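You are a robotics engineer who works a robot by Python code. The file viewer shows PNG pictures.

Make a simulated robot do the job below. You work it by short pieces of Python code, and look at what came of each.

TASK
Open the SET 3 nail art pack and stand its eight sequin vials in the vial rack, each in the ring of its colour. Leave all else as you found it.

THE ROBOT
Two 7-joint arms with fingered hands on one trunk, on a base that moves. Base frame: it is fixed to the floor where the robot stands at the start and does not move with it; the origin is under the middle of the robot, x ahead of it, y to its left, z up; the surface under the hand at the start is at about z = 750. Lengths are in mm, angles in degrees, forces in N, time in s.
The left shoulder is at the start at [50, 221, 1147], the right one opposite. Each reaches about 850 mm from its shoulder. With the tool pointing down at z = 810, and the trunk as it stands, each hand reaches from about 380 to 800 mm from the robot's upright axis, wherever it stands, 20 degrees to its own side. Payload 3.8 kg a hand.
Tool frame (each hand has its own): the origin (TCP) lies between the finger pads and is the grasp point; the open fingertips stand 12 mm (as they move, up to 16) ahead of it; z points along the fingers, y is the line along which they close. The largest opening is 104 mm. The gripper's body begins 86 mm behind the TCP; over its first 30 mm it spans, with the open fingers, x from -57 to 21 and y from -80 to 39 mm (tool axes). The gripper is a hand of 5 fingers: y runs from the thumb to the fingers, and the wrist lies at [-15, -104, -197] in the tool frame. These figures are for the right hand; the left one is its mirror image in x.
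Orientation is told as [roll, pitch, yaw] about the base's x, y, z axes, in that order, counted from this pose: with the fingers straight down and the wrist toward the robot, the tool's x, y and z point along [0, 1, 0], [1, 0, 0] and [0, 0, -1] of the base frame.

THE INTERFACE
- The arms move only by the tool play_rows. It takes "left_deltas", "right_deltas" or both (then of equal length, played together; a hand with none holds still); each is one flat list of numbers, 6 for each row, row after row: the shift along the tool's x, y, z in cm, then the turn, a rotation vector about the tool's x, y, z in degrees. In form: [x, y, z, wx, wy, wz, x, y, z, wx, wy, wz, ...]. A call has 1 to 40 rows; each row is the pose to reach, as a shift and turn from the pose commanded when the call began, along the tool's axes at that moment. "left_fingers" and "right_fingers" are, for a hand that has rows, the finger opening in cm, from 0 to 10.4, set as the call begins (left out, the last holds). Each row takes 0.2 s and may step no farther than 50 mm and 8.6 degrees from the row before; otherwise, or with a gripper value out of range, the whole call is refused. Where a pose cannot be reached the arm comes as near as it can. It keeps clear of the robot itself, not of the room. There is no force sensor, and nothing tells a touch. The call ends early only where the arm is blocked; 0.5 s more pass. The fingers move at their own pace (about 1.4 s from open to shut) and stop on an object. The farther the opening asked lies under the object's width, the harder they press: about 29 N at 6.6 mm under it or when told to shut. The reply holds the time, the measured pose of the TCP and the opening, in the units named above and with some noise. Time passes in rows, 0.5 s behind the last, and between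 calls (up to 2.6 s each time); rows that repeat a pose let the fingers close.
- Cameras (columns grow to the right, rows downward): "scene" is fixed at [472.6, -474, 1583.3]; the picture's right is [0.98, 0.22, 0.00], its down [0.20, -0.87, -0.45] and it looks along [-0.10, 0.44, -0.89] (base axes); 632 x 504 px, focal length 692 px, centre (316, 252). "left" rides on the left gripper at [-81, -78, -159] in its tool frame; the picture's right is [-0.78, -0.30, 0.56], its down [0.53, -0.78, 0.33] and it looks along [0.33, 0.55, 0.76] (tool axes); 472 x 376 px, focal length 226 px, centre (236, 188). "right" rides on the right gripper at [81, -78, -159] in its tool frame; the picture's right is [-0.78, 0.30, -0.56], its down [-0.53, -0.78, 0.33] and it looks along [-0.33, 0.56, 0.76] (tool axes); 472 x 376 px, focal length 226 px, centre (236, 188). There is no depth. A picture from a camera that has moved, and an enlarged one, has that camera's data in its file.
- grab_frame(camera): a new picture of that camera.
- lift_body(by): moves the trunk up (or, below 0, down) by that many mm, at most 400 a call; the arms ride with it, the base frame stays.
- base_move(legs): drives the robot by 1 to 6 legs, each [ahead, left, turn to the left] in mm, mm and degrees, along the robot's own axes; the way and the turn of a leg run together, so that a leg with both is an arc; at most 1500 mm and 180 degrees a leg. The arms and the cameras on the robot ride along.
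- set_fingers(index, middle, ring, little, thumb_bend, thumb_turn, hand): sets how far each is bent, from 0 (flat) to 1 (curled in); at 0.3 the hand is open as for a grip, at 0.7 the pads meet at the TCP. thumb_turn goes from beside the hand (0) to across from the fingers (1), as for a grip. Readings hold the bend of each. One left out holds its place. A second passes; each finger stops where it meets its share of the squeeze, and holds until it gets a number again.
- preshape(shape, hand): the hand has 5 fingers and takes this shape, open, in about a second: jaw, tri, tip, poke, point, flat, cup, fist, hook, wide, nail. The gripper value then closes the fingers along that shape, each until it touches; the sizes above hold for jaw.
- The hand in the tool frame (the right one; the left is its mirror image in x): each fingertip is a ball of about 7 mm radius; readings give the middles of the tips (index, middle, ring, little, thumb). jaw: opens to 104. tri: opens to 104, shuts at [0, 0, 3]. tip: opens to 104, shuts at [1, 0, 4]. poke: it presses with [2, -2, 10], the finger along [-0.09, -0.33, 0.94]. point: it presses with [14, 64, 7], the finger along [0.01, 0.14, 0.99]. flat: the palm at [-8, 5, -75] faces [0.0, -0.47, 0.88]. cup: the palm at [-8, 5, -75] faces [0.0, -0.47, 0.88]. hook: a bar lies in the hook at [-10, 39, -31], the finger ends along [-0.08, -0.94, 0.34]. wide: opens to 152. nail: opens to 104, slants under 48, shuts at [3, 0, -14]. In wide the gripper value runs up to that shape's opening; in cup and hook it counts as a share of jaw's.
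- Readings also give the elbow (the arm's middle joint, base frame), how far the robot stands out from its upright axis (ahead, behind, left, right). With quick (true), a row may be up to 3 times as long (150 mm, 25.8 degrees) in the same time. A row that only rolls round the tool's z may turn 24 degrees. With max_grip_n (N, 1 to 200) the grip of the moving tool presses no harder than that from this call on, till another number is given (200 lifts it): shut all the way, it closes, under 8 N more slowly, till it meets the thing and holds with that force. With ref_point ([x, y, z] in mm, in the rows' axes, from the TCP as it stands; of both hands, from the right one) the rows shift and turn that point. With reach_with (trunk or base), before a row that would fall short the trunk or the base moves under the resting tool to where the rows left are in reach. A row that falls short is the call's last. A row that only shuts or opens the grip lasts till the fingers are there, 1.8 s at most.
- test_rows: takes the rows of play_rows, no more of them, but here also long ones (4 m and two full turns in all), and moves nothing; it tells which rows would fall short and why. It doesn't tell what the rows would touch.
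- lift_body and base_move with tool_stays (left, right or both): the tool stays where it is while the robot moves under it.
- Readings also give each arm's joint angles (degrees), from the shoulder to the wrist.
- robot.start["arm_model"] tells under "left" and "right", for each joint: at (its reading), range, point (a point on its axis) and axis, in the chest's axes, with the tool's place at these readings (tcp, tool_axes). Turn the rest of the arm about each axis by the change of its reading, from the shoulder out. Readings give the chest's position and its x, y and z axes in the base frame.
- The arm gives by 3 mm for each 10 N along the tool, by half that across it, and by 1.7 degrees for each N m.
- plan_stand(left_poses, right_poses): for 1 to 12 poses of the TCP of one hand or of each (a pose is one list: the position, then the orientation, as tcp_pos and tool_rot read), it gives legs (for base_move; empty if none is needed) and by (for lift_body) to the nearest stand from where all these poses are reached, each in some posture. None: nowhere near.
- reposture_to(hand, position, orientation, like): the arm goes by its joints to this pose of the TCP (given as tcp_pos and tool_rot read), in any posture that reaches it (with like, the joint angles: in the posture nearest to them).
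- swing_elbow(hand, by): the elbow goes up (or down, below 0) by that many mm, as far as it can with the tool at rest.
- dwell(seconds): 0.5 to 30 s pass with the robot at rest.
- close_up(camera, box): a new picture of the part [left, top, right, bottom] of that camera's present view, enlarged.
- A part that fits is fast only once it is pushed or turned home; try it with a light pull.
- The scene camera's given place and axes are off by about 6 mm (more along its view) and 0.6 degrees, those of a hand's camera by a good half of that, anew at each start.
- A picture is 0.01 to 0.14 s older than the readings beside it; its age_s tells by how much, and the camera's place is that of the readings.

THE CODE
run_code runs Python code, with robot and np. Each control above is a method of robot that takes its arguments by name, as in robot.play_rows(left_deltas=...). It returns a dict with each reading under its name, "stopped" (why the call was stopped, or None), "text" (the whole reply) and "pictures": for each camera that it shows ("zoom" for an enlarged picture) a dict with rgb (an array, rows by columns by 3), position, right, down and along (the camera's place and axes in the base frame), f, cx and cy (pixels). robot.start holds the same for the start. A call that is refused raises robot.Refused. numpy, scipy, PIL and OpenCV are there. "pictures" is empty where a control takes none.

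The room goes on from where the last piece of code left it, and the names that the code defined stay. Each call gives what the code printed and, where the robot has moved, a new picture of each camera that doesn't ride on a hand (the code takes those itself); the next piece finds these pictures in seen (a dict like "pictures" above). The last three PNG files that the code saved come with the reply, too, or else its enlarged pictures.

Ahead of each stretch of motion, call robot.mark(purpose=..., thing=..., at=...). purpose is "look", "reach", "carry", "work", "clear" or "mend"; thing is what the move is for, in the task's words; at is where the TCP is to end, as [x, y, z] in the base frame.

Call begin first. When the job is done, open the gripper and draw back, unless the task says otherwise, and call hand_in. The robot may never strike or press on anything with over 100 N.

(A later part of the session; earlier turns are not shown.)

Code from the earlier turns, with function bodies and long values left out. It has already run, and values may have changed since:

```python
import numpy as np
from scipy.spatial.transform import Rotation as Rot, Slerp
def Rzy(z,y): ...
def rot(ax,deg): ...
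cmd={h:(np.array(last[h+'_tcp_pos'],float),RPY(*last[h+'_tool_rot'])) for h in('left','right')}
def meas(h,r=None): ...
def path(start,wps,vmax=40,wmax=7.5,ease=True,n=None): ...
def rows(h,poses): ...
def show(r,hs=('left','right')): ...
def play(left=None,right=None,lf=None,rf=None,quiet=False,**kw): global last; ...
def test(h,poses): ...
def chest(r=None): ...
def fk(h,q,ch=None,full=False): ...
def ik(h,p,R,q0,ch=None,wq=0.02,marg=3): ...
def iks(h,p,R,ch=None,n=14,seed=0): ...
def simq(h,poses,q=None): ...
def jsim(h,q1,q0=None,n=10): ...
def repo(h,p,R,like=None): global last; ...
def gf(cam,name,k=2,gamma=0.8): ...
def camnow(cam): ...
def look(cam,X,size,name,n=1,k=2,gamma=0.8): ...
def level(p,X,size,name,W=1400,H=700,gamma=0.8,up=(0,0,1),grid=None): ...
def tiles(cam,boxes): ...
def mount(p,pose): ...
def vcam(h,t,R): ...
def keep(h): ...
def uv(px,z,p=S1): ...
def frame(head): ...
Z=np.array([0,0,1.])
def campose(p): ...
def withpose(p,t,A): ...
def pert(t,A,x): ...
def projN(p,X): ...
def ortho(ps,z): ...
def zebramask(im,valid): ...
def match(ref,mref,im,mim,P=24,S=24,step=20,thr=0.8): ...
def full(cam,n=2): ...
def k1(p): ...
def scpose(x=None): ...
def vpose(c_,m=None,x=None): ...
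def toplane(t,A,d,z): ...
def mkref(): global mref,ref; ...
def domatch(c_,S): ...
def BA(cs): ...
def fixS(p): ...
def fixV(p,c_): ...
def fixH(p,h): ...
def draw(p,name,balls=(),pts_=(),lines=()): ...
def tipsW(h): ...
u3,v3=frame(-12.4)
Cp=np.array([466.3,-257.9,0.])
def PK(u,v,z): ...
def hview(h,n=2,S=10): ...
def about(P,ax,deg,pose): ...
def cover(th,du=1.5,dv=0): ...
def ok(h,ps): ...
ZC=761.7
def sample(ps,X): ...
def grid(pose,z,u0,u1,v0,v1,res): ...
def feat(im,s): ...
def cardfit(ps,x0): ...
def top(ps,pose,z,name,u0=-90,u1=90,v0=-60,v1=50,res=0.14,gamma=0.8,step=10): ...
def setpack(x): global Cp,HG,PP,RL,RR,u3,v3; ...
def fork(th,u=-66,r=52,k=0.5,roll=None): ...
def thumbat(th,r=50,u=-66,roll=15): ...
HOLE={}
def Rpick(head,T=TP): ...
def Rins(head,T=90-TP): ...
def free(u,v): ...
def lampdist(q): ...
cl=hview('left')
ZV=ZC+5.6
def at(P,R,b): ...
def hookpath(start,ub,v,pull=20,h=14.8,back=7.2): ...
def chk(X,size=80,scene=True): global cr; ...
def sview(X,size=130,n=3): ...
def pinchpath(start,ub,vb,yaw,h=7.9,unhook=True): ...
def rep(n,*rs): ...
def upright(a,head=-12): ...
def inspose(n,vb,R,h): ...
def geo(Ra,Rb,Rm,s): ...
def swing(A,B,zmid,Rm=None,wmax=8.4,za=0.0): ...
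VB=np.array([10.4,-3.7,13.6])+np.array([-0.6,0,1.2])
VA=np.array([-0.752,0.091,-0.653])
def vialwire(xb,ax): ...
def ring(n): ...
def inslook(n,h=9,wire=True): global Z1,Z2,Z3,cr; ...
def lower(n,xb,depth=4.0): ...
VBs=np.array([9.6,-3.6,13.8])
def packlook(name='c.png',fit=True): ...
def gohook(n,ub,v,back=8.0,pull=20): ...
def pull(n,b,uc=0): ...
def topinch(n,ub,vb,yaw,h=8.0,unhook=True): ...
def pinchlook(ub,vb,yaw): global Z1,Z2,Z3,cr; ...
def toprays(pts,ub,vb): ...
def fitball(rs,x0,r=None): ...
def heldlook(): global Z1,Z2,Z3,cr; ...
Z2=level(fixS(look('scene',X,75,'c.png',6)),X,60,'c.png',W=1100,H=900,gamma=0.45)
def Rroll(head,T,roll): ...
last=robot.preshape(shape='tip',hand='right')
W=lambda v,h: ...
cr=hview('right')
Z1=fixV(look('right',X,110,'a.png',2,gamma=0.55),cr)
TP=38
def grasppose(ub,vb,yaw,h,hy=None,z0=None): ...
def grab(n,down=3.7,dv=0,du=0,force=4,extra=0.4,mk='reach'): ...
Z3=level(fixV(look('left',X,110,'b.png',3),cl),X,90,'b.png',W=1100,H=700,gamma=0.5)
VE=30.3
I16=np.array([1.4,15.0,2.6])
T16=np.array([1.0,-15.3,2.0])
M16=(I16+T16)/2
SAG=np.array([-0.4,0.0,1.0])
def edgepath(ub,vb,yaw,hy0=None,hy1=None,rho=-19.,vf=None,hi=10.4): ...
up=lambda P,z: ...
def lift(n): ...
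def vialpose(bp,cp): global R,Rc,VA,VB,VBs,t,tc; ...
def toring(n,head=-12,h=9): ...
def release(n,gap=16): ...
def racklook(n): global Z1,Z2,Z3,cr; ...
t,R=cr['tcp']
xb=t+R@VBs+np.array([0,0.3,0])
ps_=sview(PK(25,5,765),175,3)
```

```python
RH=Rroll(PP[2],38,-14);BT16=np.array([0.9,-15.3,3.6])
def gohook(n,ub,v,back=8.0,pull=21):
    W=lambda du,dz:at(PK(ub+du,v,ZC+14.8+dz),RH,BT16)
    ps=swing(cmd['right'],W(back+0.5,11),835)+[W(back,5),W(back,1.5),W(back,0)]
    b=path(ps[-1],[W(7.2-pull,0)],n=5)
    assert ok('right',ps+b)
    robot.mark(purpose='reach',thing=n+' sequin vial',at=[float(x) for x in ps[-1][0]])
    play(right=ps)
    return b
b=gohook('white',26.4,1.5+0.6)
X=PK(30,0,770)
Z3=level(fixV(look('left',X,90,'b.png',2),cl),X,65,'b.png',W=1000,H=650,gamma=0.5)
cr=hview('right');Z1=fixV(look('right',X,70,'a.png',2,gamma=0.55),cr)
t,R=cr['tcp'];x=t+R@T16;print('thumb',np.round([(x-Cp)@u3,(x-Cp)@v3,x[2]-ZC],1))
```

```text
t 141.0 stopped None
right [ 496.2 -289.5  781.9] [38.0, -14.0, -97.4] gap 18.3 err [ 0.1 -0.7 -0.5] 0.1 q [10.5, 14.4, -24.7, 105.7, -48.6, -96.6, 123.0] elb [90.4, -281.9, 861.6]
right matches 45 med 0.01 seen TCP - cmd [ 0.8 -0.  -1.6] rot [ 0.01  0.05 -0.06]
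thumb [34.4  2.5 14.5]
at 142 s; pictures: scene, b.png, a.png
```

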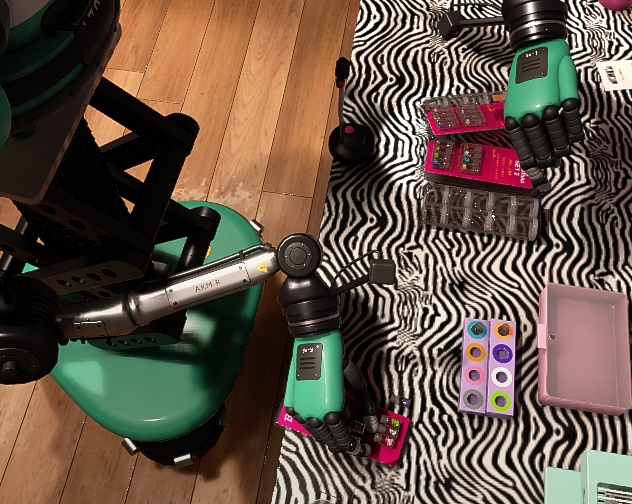

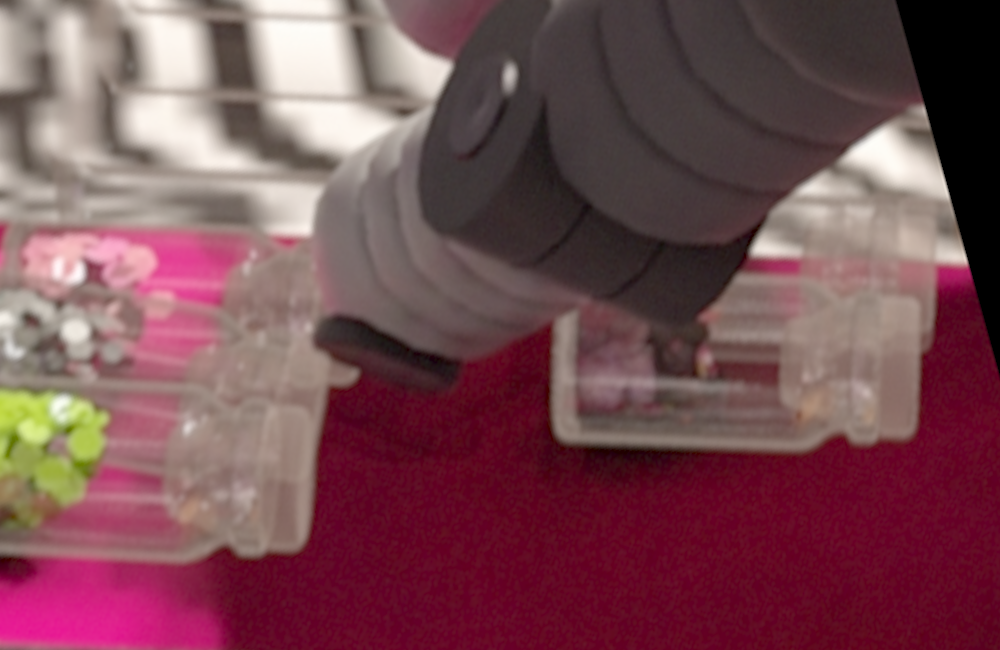

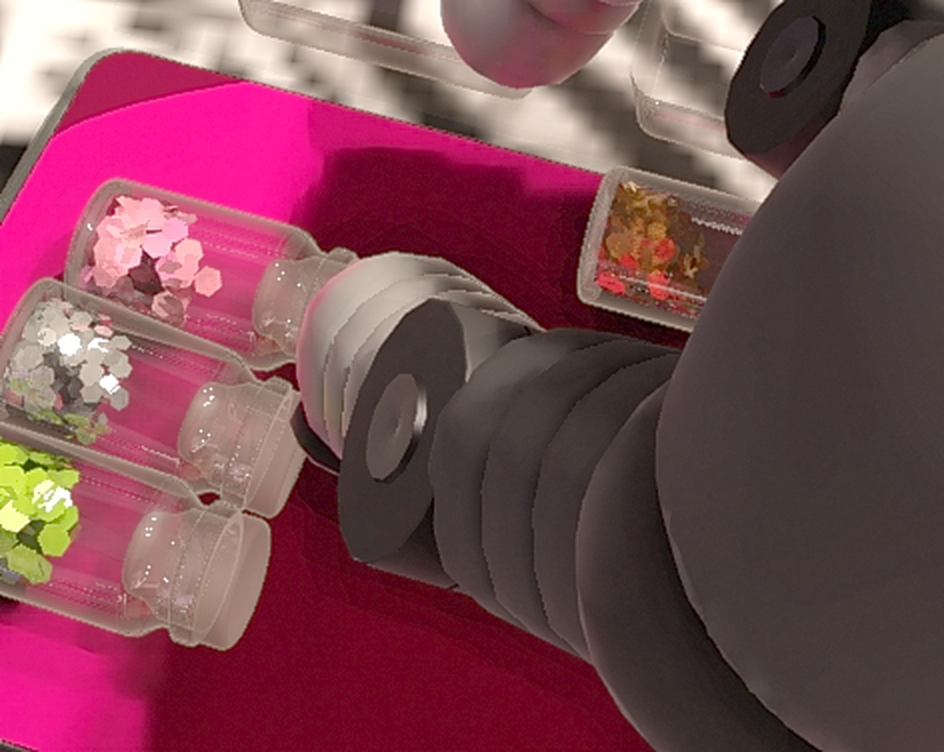

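```python
pull('white',b,0)
```

```text
t 142.8 stopped None
right [ 474.1 -286.4  781.2] [37.9, -13.9, -97.5] gap 18.3 err [-0.3 -0.4 -1.2] 0.2 q [6.8, 15.2, -25.1, 109.6, -49.8, -97.6, 123.3] elb [69.7, -284.4, 862.7]
at 143 s; pictures: scene, c.png, b.png
```

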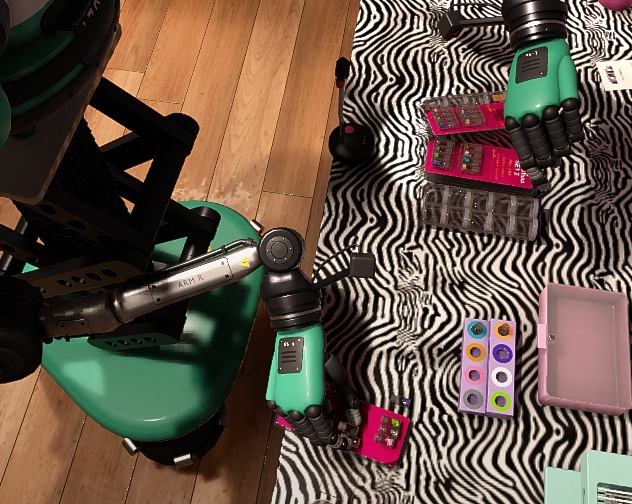

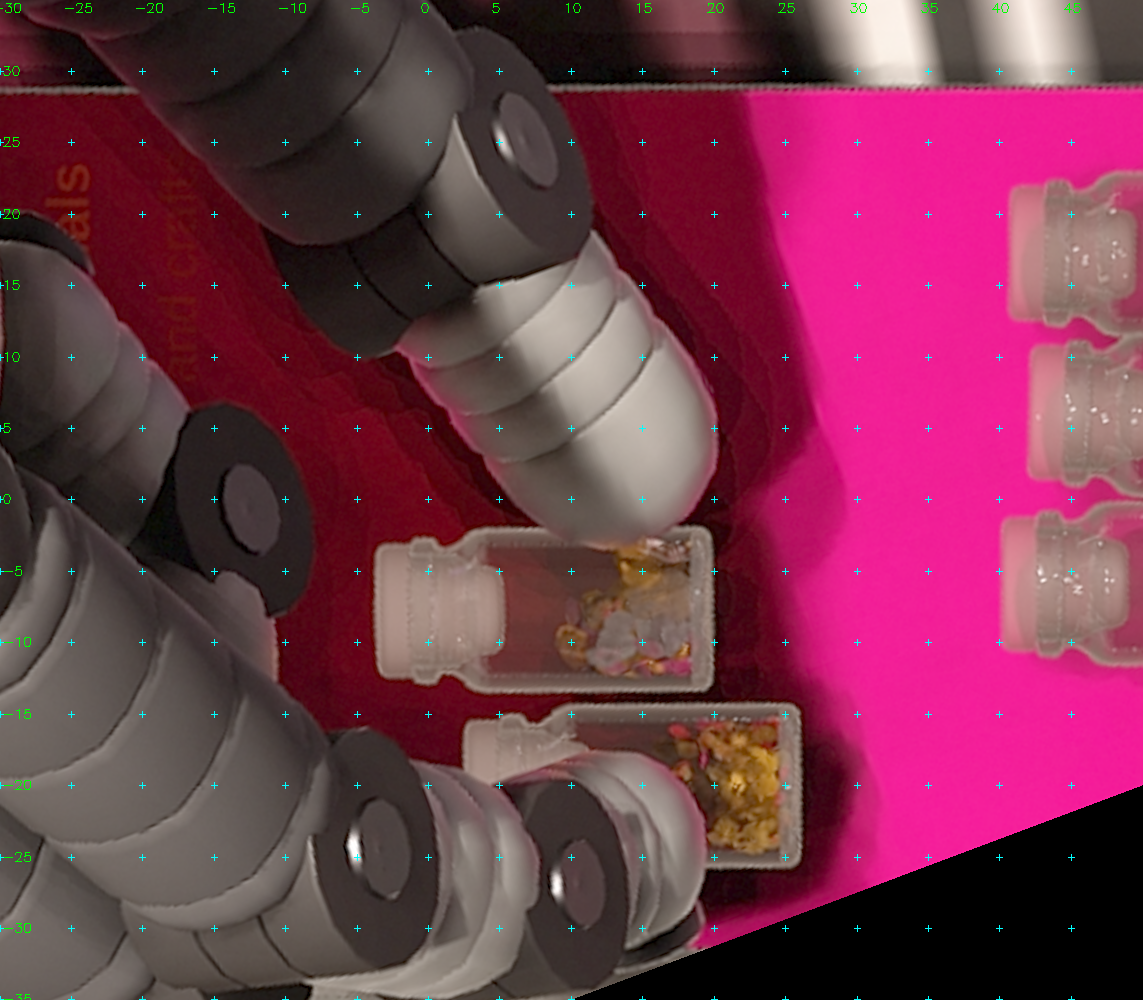

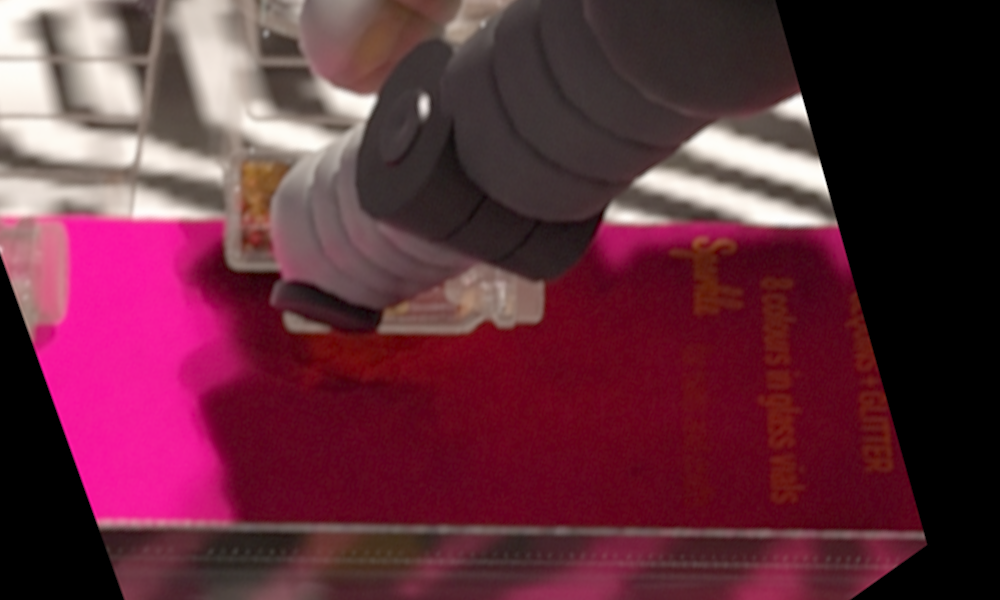

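```python
def IP(u,v,h,roll=0,hy=0,T=None): return at(PK(u,v,ZC+h)+SAG,Rroll(PP[2]+hy,TP if T is None else T,roll),I16)
a=[IP(8,-24.5,22,-11),IP(-1,-21.5,20.5,-7),IP(-6.3,-20.4,17,-3),IP(-6.5,-20.3,12,0),IP(-6,-20.3,10.1,0)]
b=[IP(u,-20.3,10.1) for u in(-3,1,4.2,5.6)]
assert ok('right',a+b)
robot.mark(purpose='mend',thing='white sequin vial',at=[float(x) for x in b[-1][0]])
play(right=a+b)
pinchlook(20,-8,0)
```

```text
t 145.0 stopped None
right [ 469.1 -278.2  773.3] [37.9, -0.3, -97.3] gap 18.3 err [ 0.9  0.  -0.7] 0.4 q [2.6, 14.0, -19.0, 115.6, -38.9, -93.6, 125.4] elb [50.7, -279.7, 861.4]
right matches 44 med 0.02 seen TCP - cmd [ 0.9  0.4 -1.8] rot [-0.22 -0.01  0.  ]
index [  6.4 -20.5   7.5] thumb [ 6.1 11.6  9.1] apart 32.1 gap 18.3
at 145 s; pictures: scene, b.png, c.png, a.png
```

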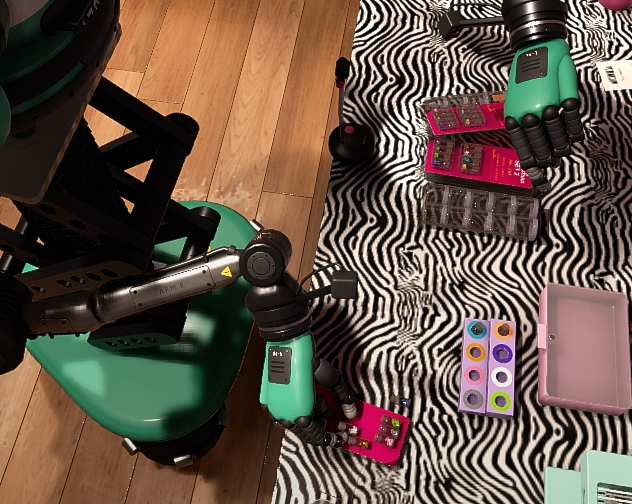

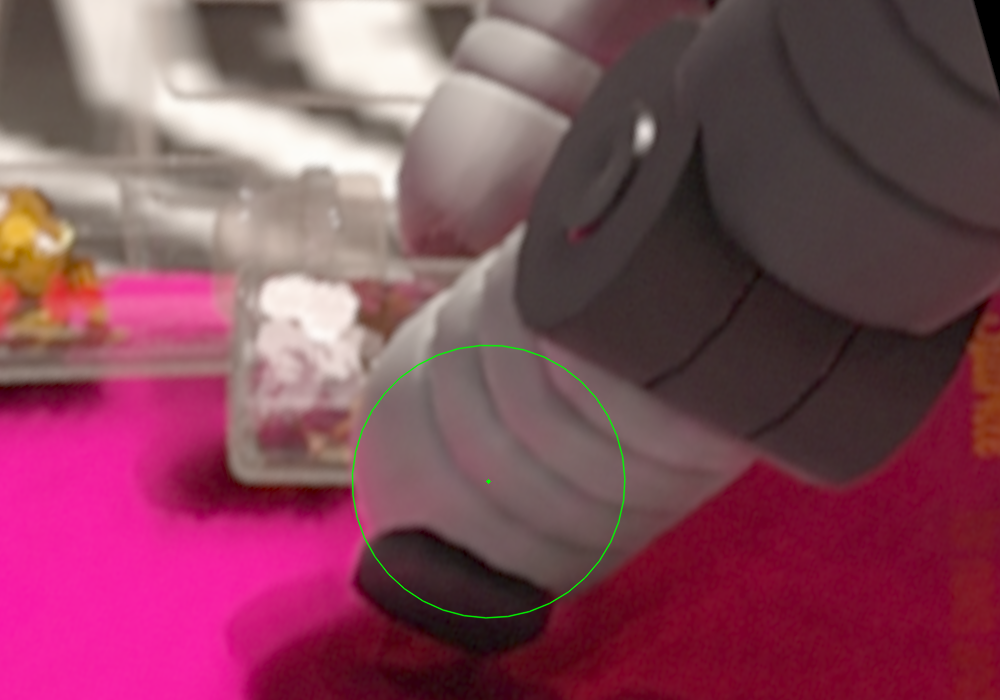

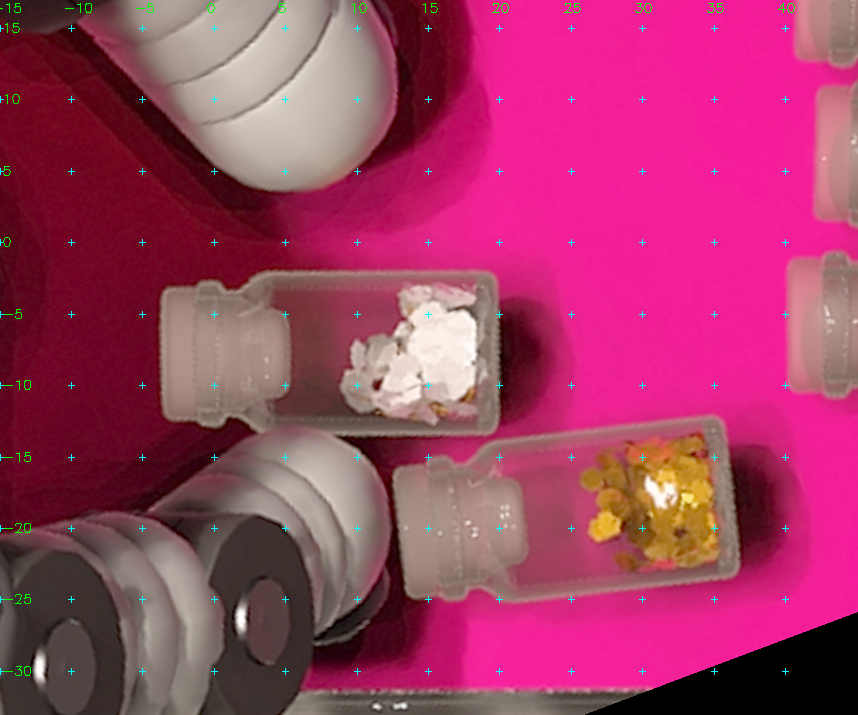

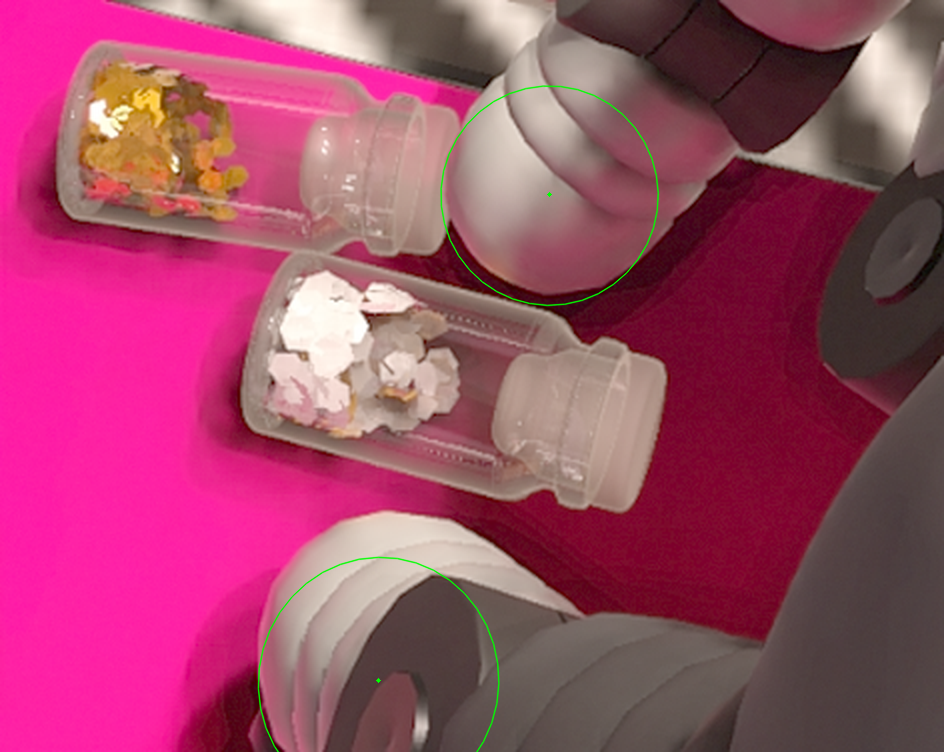

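```python
def toedge(n,pts,hy0=0,hy1=0,hi=10.6,rho=-19.,step=6.0,T=None):
    """pts: way of the index ball (u,v) over the card; the last one gives u only, v is fixed by the edge"""
    vf=VE-0.3-15.15*np.cos(np.radians(rho))*np.cos(np.radians(hy1));h1=5.95+15.15*np.sin(np.radians(-rho))
    P=np.array(list(pts[:-1])+[(pts[-1],vf)],float);v0=P[0,1];L=vf-v0
    k=max(int(np.ceil((L-10.5)/step)),0)
    rems=(list(np.linspace(L,10.5,k+1)[1:]) if k else [])+[x for x in(7.,3.8,1.3,0.) if x<L]
    if k>1: rems=[L-2.5]+rems
    out=[]
    for r in rems:
        v=vf-r;g=np.clip(1-r/10.5,0,1)
        out.append(IP(np.interp(v,P[:,1],P[:,0]),v,hi+(h1-hi)*g,rho*g,hy0+(hy1-hy0)*(1-r/L),T))
    assert ok('right',out)
    robot.mark(purpose='work',thing=n+' sequin vial',at=[float(x) for x in out[-1][0]])
    play(right=out)
toedge('white',[(5.6,-20.3),(5.6,-14),(7.4,-7),7.4])
pinchlook(20,30,0)
```

```text
t 147.6 stopped None
right [ 475.7 -243.8  769.6] [38.0, -19.0, -97.5] gap 17.4 err [ 1.1 -0.6 -0.2] 0.0 q [10.2, 10.8, -32.3, 102.2, -57.1, -101.4, 125.6] elb [85.8, -259.0, 860.7]
right matches 42 med 0.01 seen TCP - cmd [ 0.9 -0.4 -0.9] rot [ 0.13 -0.02 -0.08]
index [ 8.2 14.2  9.4] thumb [ 7.1 44.3 -0.1] apart 31.6 gap 17.4
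at 148 s; pictures: scene, b.png, c.png, a.png
```

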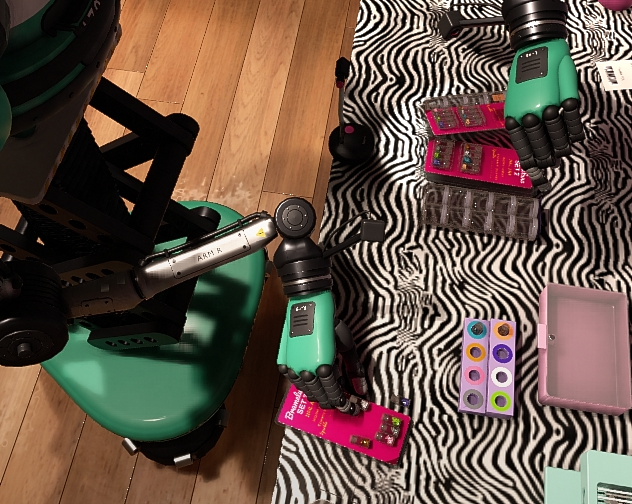

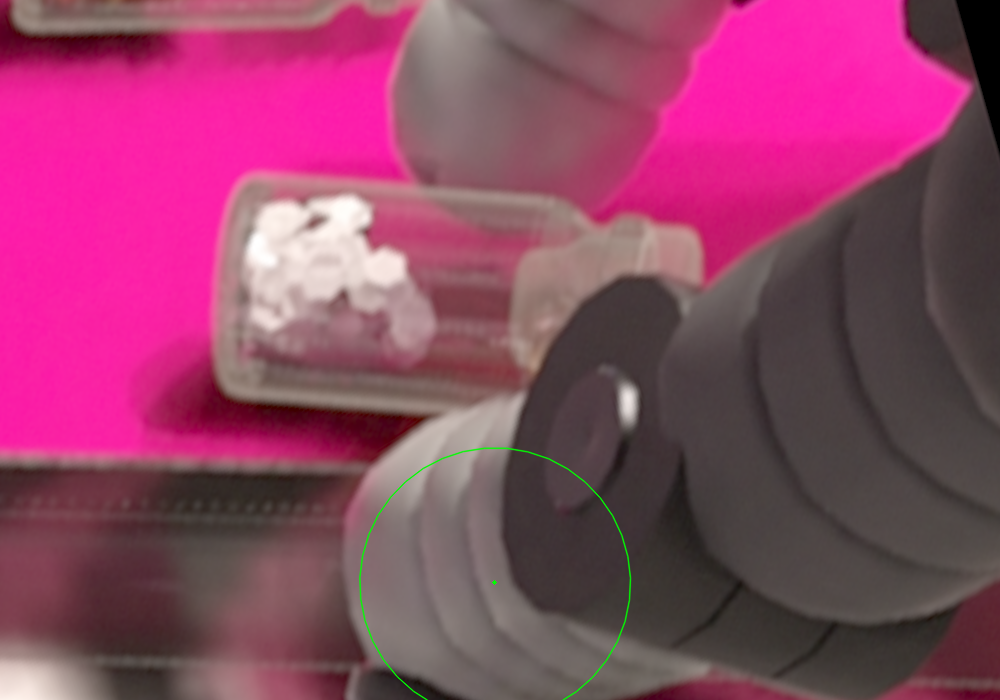

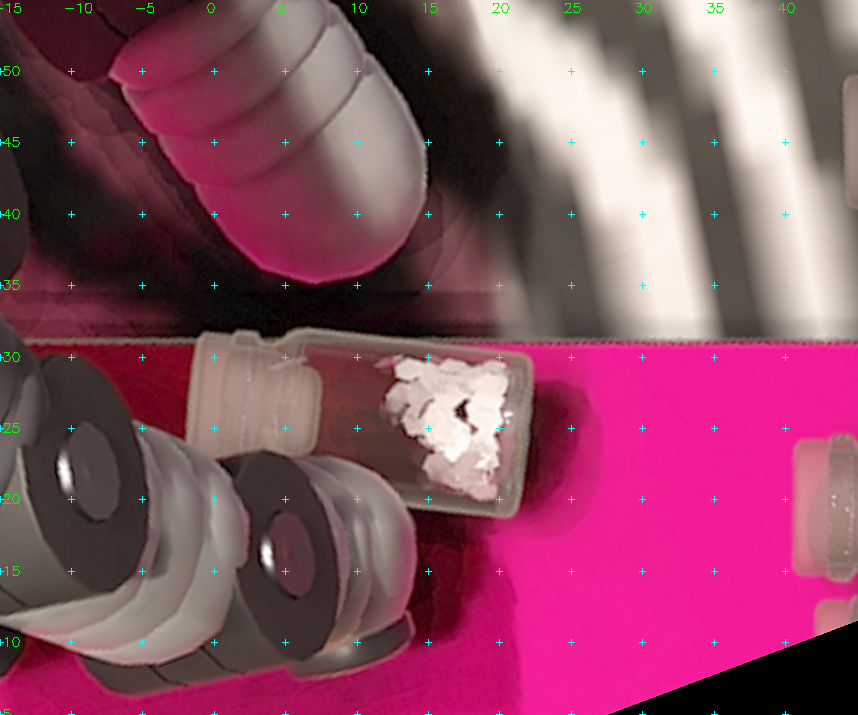

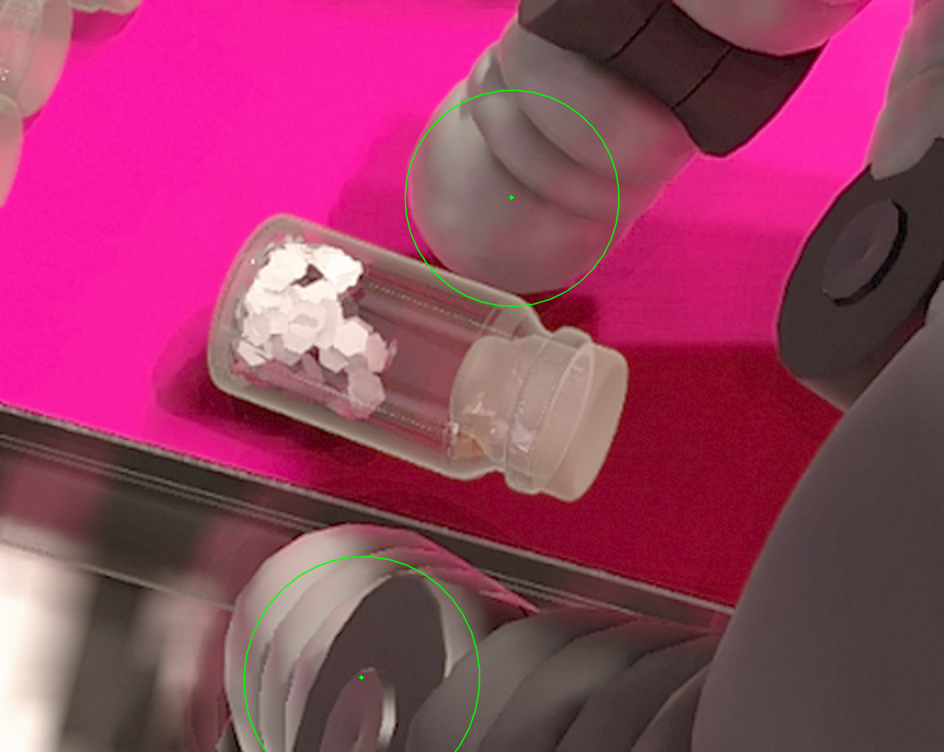

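```python
def adjust(n,du=0,dv=0,dz=0,dyaw=0):
    t,R=cmd['right'];m=t+R@M16+u3*du+v3*dv+Z*dz
    B=at(m,Rot.from_rotvec(Z*np.radians(dyaw)).as_matrix()@R,M16)
    ps=path(cmd['right'],[B],vmax=3,wmax=5,ease=False)
    robot.mark(purpose='reach',thing=n+' sequin vial',at=[float(x) for x in B[0]])
    play(right=ps)
def shut(n,force=4):
    robot.mark(purpose='reach',thing=n+' sequin vial',at=[float(x) for x in cmd['right'][0]])
    play(right=[cmd['right']]*2,rf=0,max_grip_n=force)
    f=np.array(last['right_fingertips']);d=np.linalg.norm(f[0]-f[4]);print(f[0],f[4],d.round(1),last['right_bend']);return d
adjust('white',du=1.8,dv=3.0,dz=-0.2,dyaw=-6)
d=shut('white')
if 20<d<26: lift('white')
else: pinchlook(22,30,0)
```

```text
t 148.4 stopped None
right [ 478.  -240.8  769.4] [38.1, -18.9, -103.5] gap 17.4 err [ 1.1 -0.5 -0.2] 0.1 q [13.1, 6.7, -31.5, 97.1, -59.2, -105.3, 127.6] elb [99.5, -238.6, 856.4]
t 149.7 stopped None
right [ 477.8 -240.8  769.2] [38.0, -18.8, -103.4] gap 4.7 err [ 0.9 -0.5 -0.4] 0.2 q [13.1, 6.7, -31.6, 97.2, -59.1, -105.2, 127.5] elb [99.5, -238.6, 856.4]
[ 1.3 11.2  4.9] [  0.3 -10.7   3.8] 22.0 [0.66, 0.96, 0.99, 0.99, 0.68, 1.0]
t 151.0 stopped None
right [ 477.4 -238.1  795.3] [37.9, -18.8, -103.3] gap 4.7 err [ 0.3  0.2 -0.3] 0.3 q [13.8, 6.6, -31.5, 101.1, -60.0, -107.5, 123.4] elb [103.6, -239.2, 858.4]
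[ 1.3 11.2  4.9] [  0.3 -10.7   3.8] 22.0 [0.66, 0.98, 0.99, 1.0, 0.68, 1.0]
right matches 64 med 0.01 seen TCP - cmd [ 0.5  0.1 -1.6] rot [ 0.17 -0.05  0.1 ]
at 151 s; pictures: scene, a.png, b.png, c.png
```

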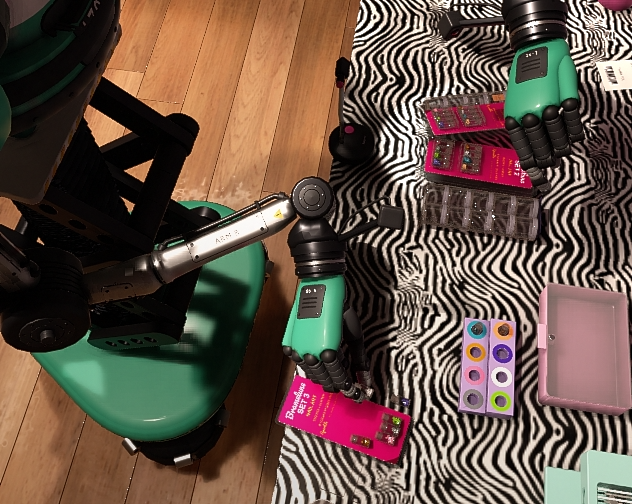

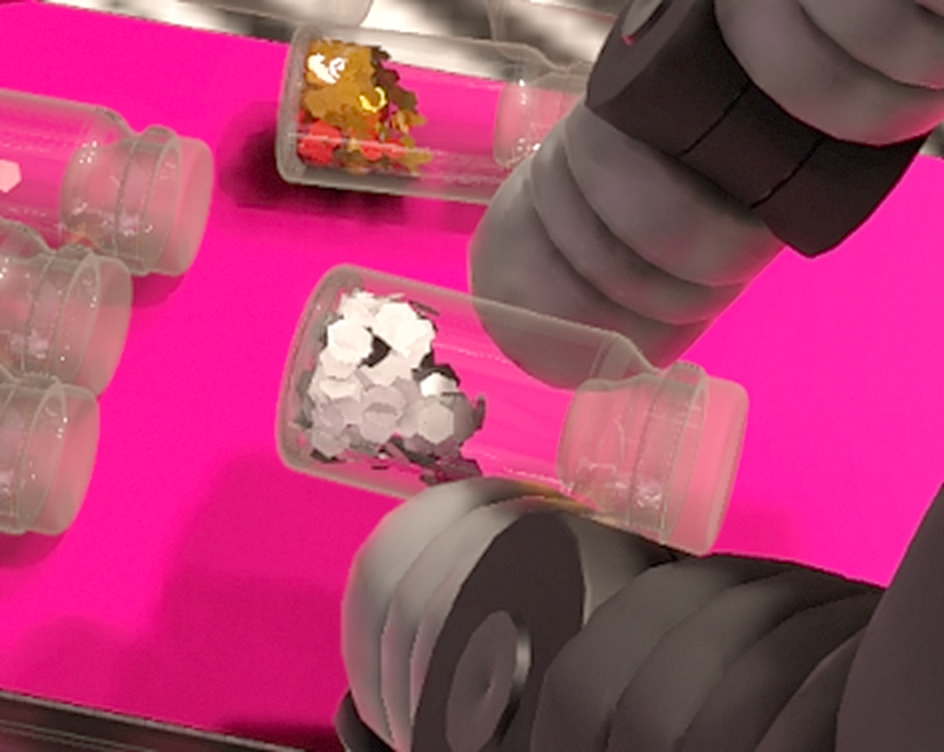

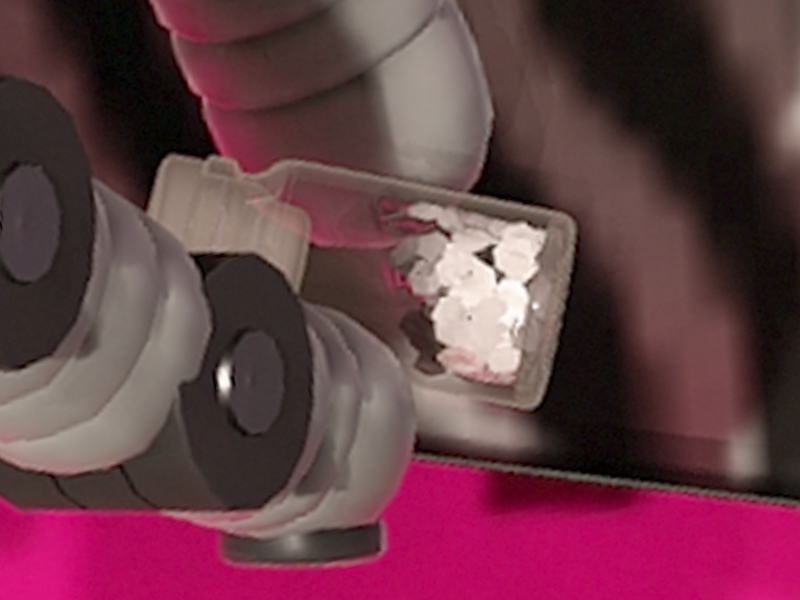

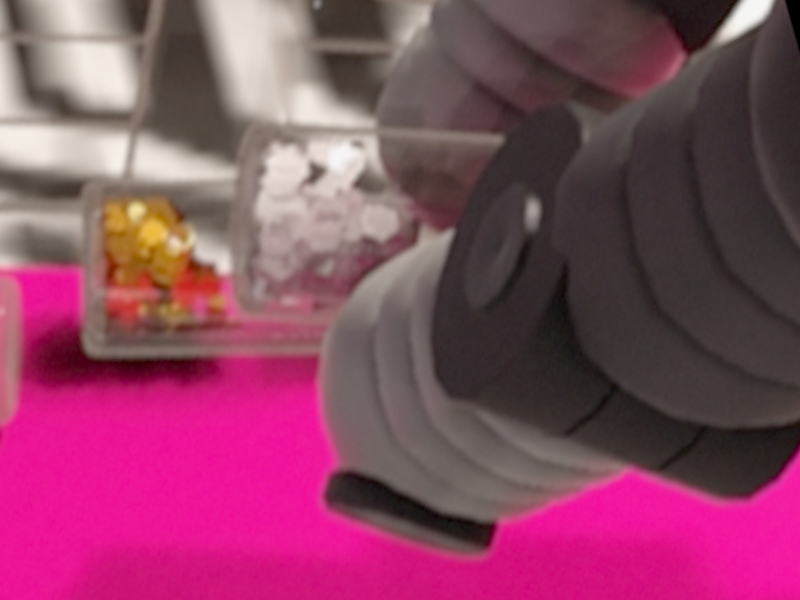

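```python
vialpose([(Z1,309,366),(Z2,559,313),(Z3,243,222)],[(Z1,718,468),(Z2,147,234),(Z3,652,240)])
```

```text
bottom [ 493.1 -242.2  794.1] [0.1, 0.1, 0.1] tool(seen) [12.6  0.3  9.9] tool(cmd) [12.1 -0.4 11.3]
cap [ 470.4 -237.6  794.3] [0.4, 0.3, 0.1] tool(seen) [-5.7  1.1 -4.3] tool(cmd) [-6.2  0.4 -2.9]
len 23.2
VA [-0.789  0.034 -0.613] VBs [12.6  0.3  9.9]
GD 13.4 pinch - axis [-1.1 -1.3  1.3]
at 151 s; pictures: a.png, b.png, c.png
```

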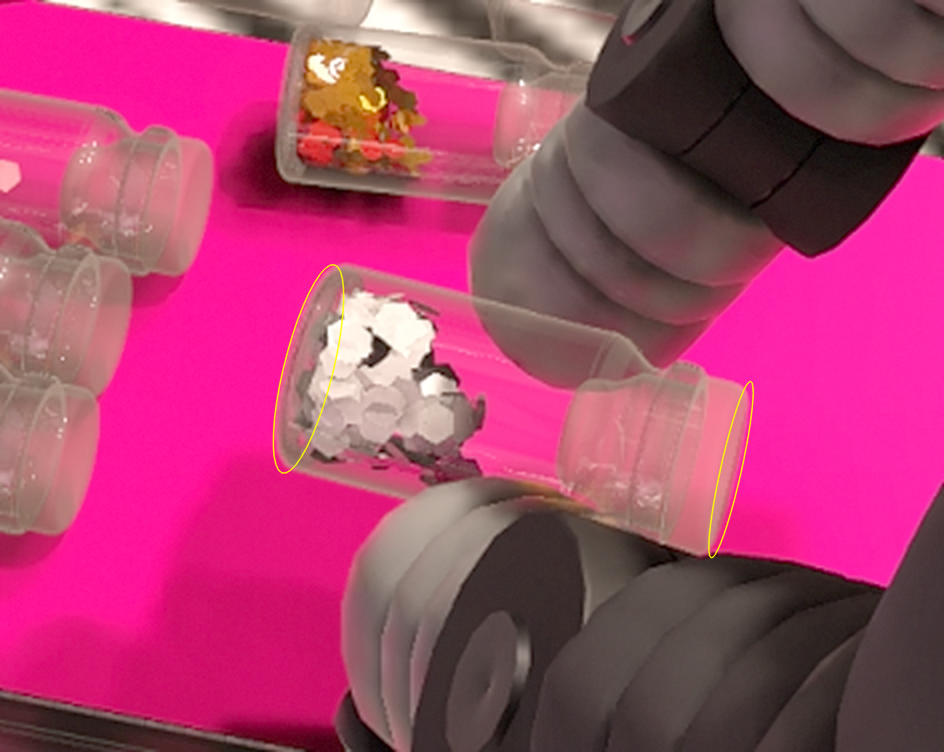

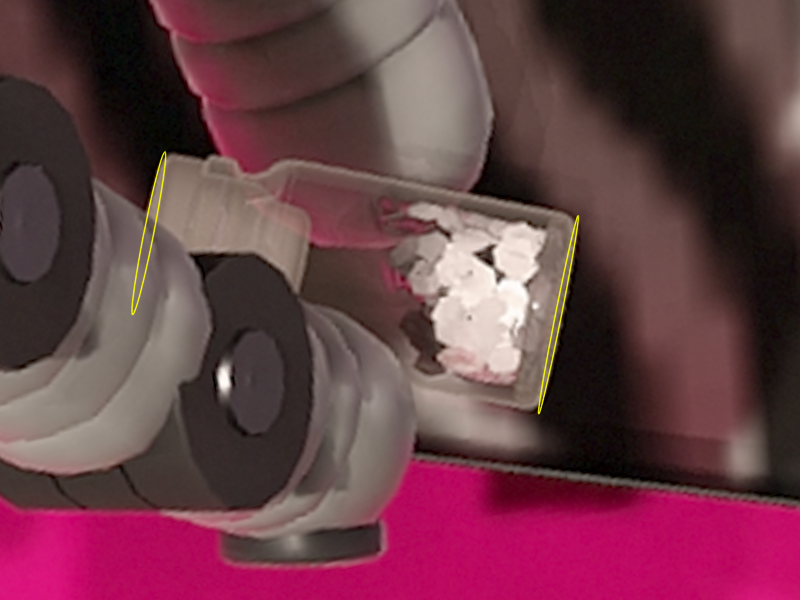

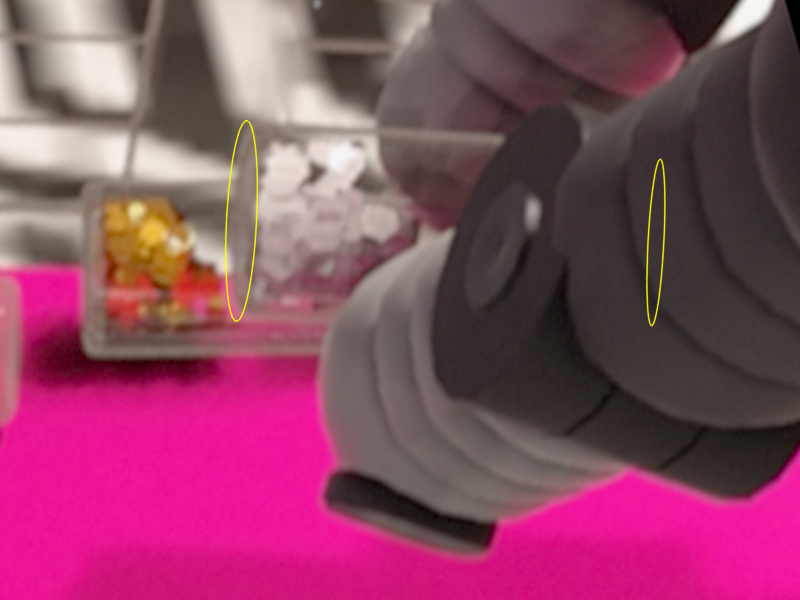

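```python
toring('white',head=0)
```

```text
t 156.2 stopped None
right [ 638.6 -180.4  798.9] [-52.4, -2.1, 90.3] gap 4.8 err [ 0.   0.5 -1. ] 0.4 q [79.7, 52.8, -101.2, 84.9, -21.7, 8.2, 34.4] elb [232.5, -438.3, 1080.7]
[ 1.3 11.2  4.9] [  0.3 -10.7   3.8] 22.0
right matches 42 med 0.02 seen TCP - cmd [ 2.2 -0.2 -0.3] rot [ 0.04 -0.17  0.18]
predicted bottom - hole [-0.6  0.3  9. ] axis [-0.003 -0.001  1.   ]
at 156 s; pictures: scene, a.png, b.png, c.png
```

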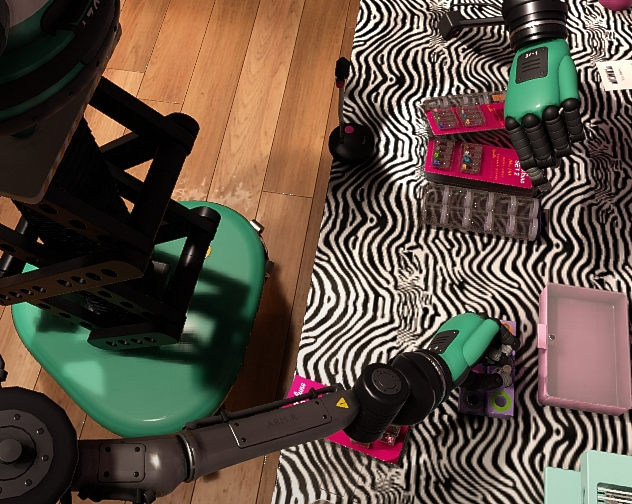

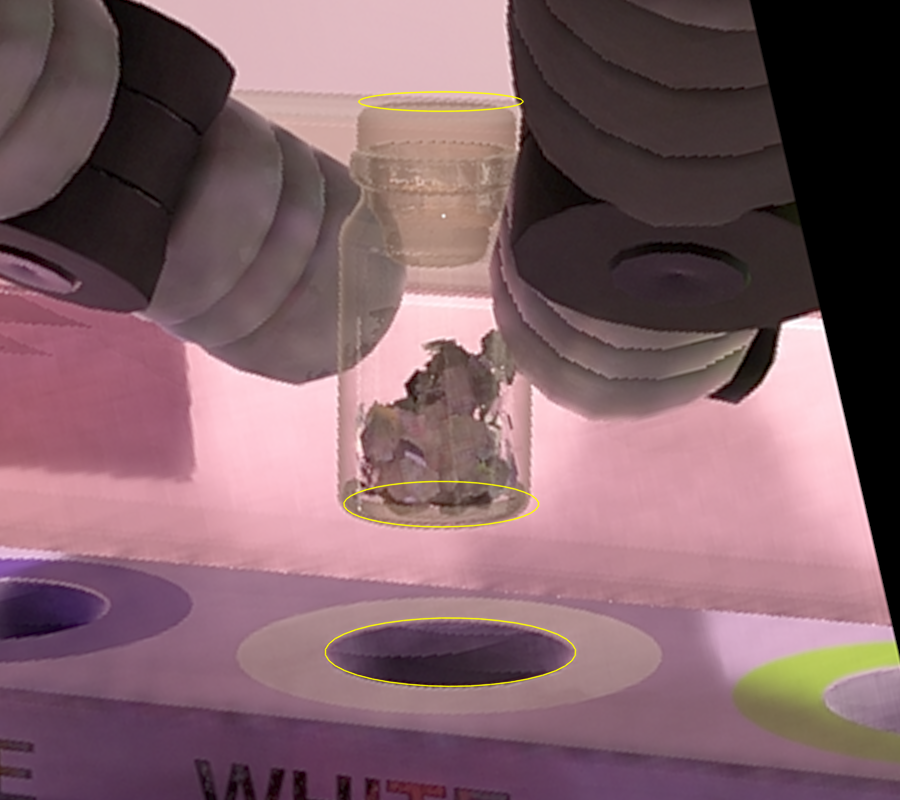

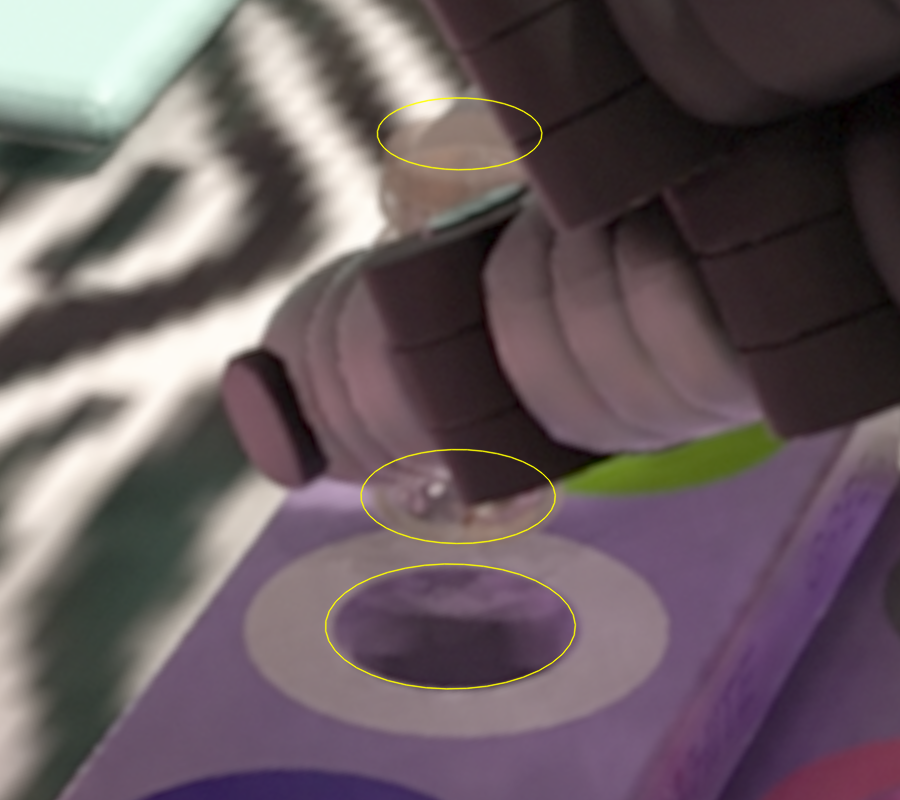

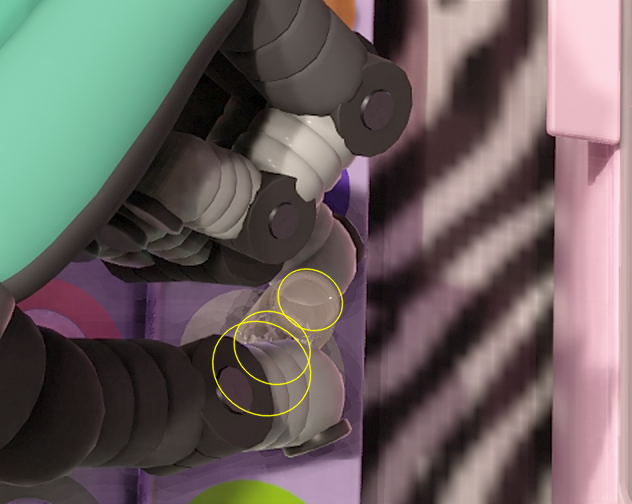

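```python
def place(n,corr=(0.5,0.2,0),depth=3.7,gap=16):
    global cr
    t,R=cr['tcp'];lower(n,t+R@VBs+np.array(corr),depth)
    cr=hview('right');t,R=cr['tcp'];e=t+R@VBs-HOLE[n];print('bottom - hole',e.round(1))
    X=HOLE[n]+Z*6;level(fixV(look('right',X,70,'b.png',2),cr),X,62,'b.png',W=900,H=700,gamma=0.65)
    if np.linalg.norm(e[:2])<1.6 and e[2]<-2:
        release(n,gap);racklook(n)
    else: inslook(n,-2)
place('white')
```

```text
t 157.4 stopped None
right [ 637.5 -182.2  786.3] [-52.1, -2.1, 90.1] gap 4.8 err [-1.2 -0.7 -0.9] 0.2 q [76.3, 51.9, -98.4, 83.0, -21.5, 8.8, 32.5] elb [237.8, -436.5, 1066.9]
right matches 76 med 0.02 seen TCP - cmd [ 2.3 -0.6 -0.2] rot [0.15 0.   0.1 ]
bottom - hole [-0.4 -0.6 -3.6]
t 159.5 stopped None
right [ 625.7 -181.4  800. ] [-52.2, -2.1, 89.9] gap 15.7 err [-1.   0.4 -1.2] 0.2 q [80.0, 54.7, -102.0, 88.3, -21.8, 6.5, 34.6] elb [231.4, -441.5, 1081.6]
right matches 99 med 0.01 seen TCP - cmd [ 1.2  0.6 -0.5] rot [ 0.13 -0.06  0.08]
at 160 s; pictures: scene, b.png, a.png, c.png
```

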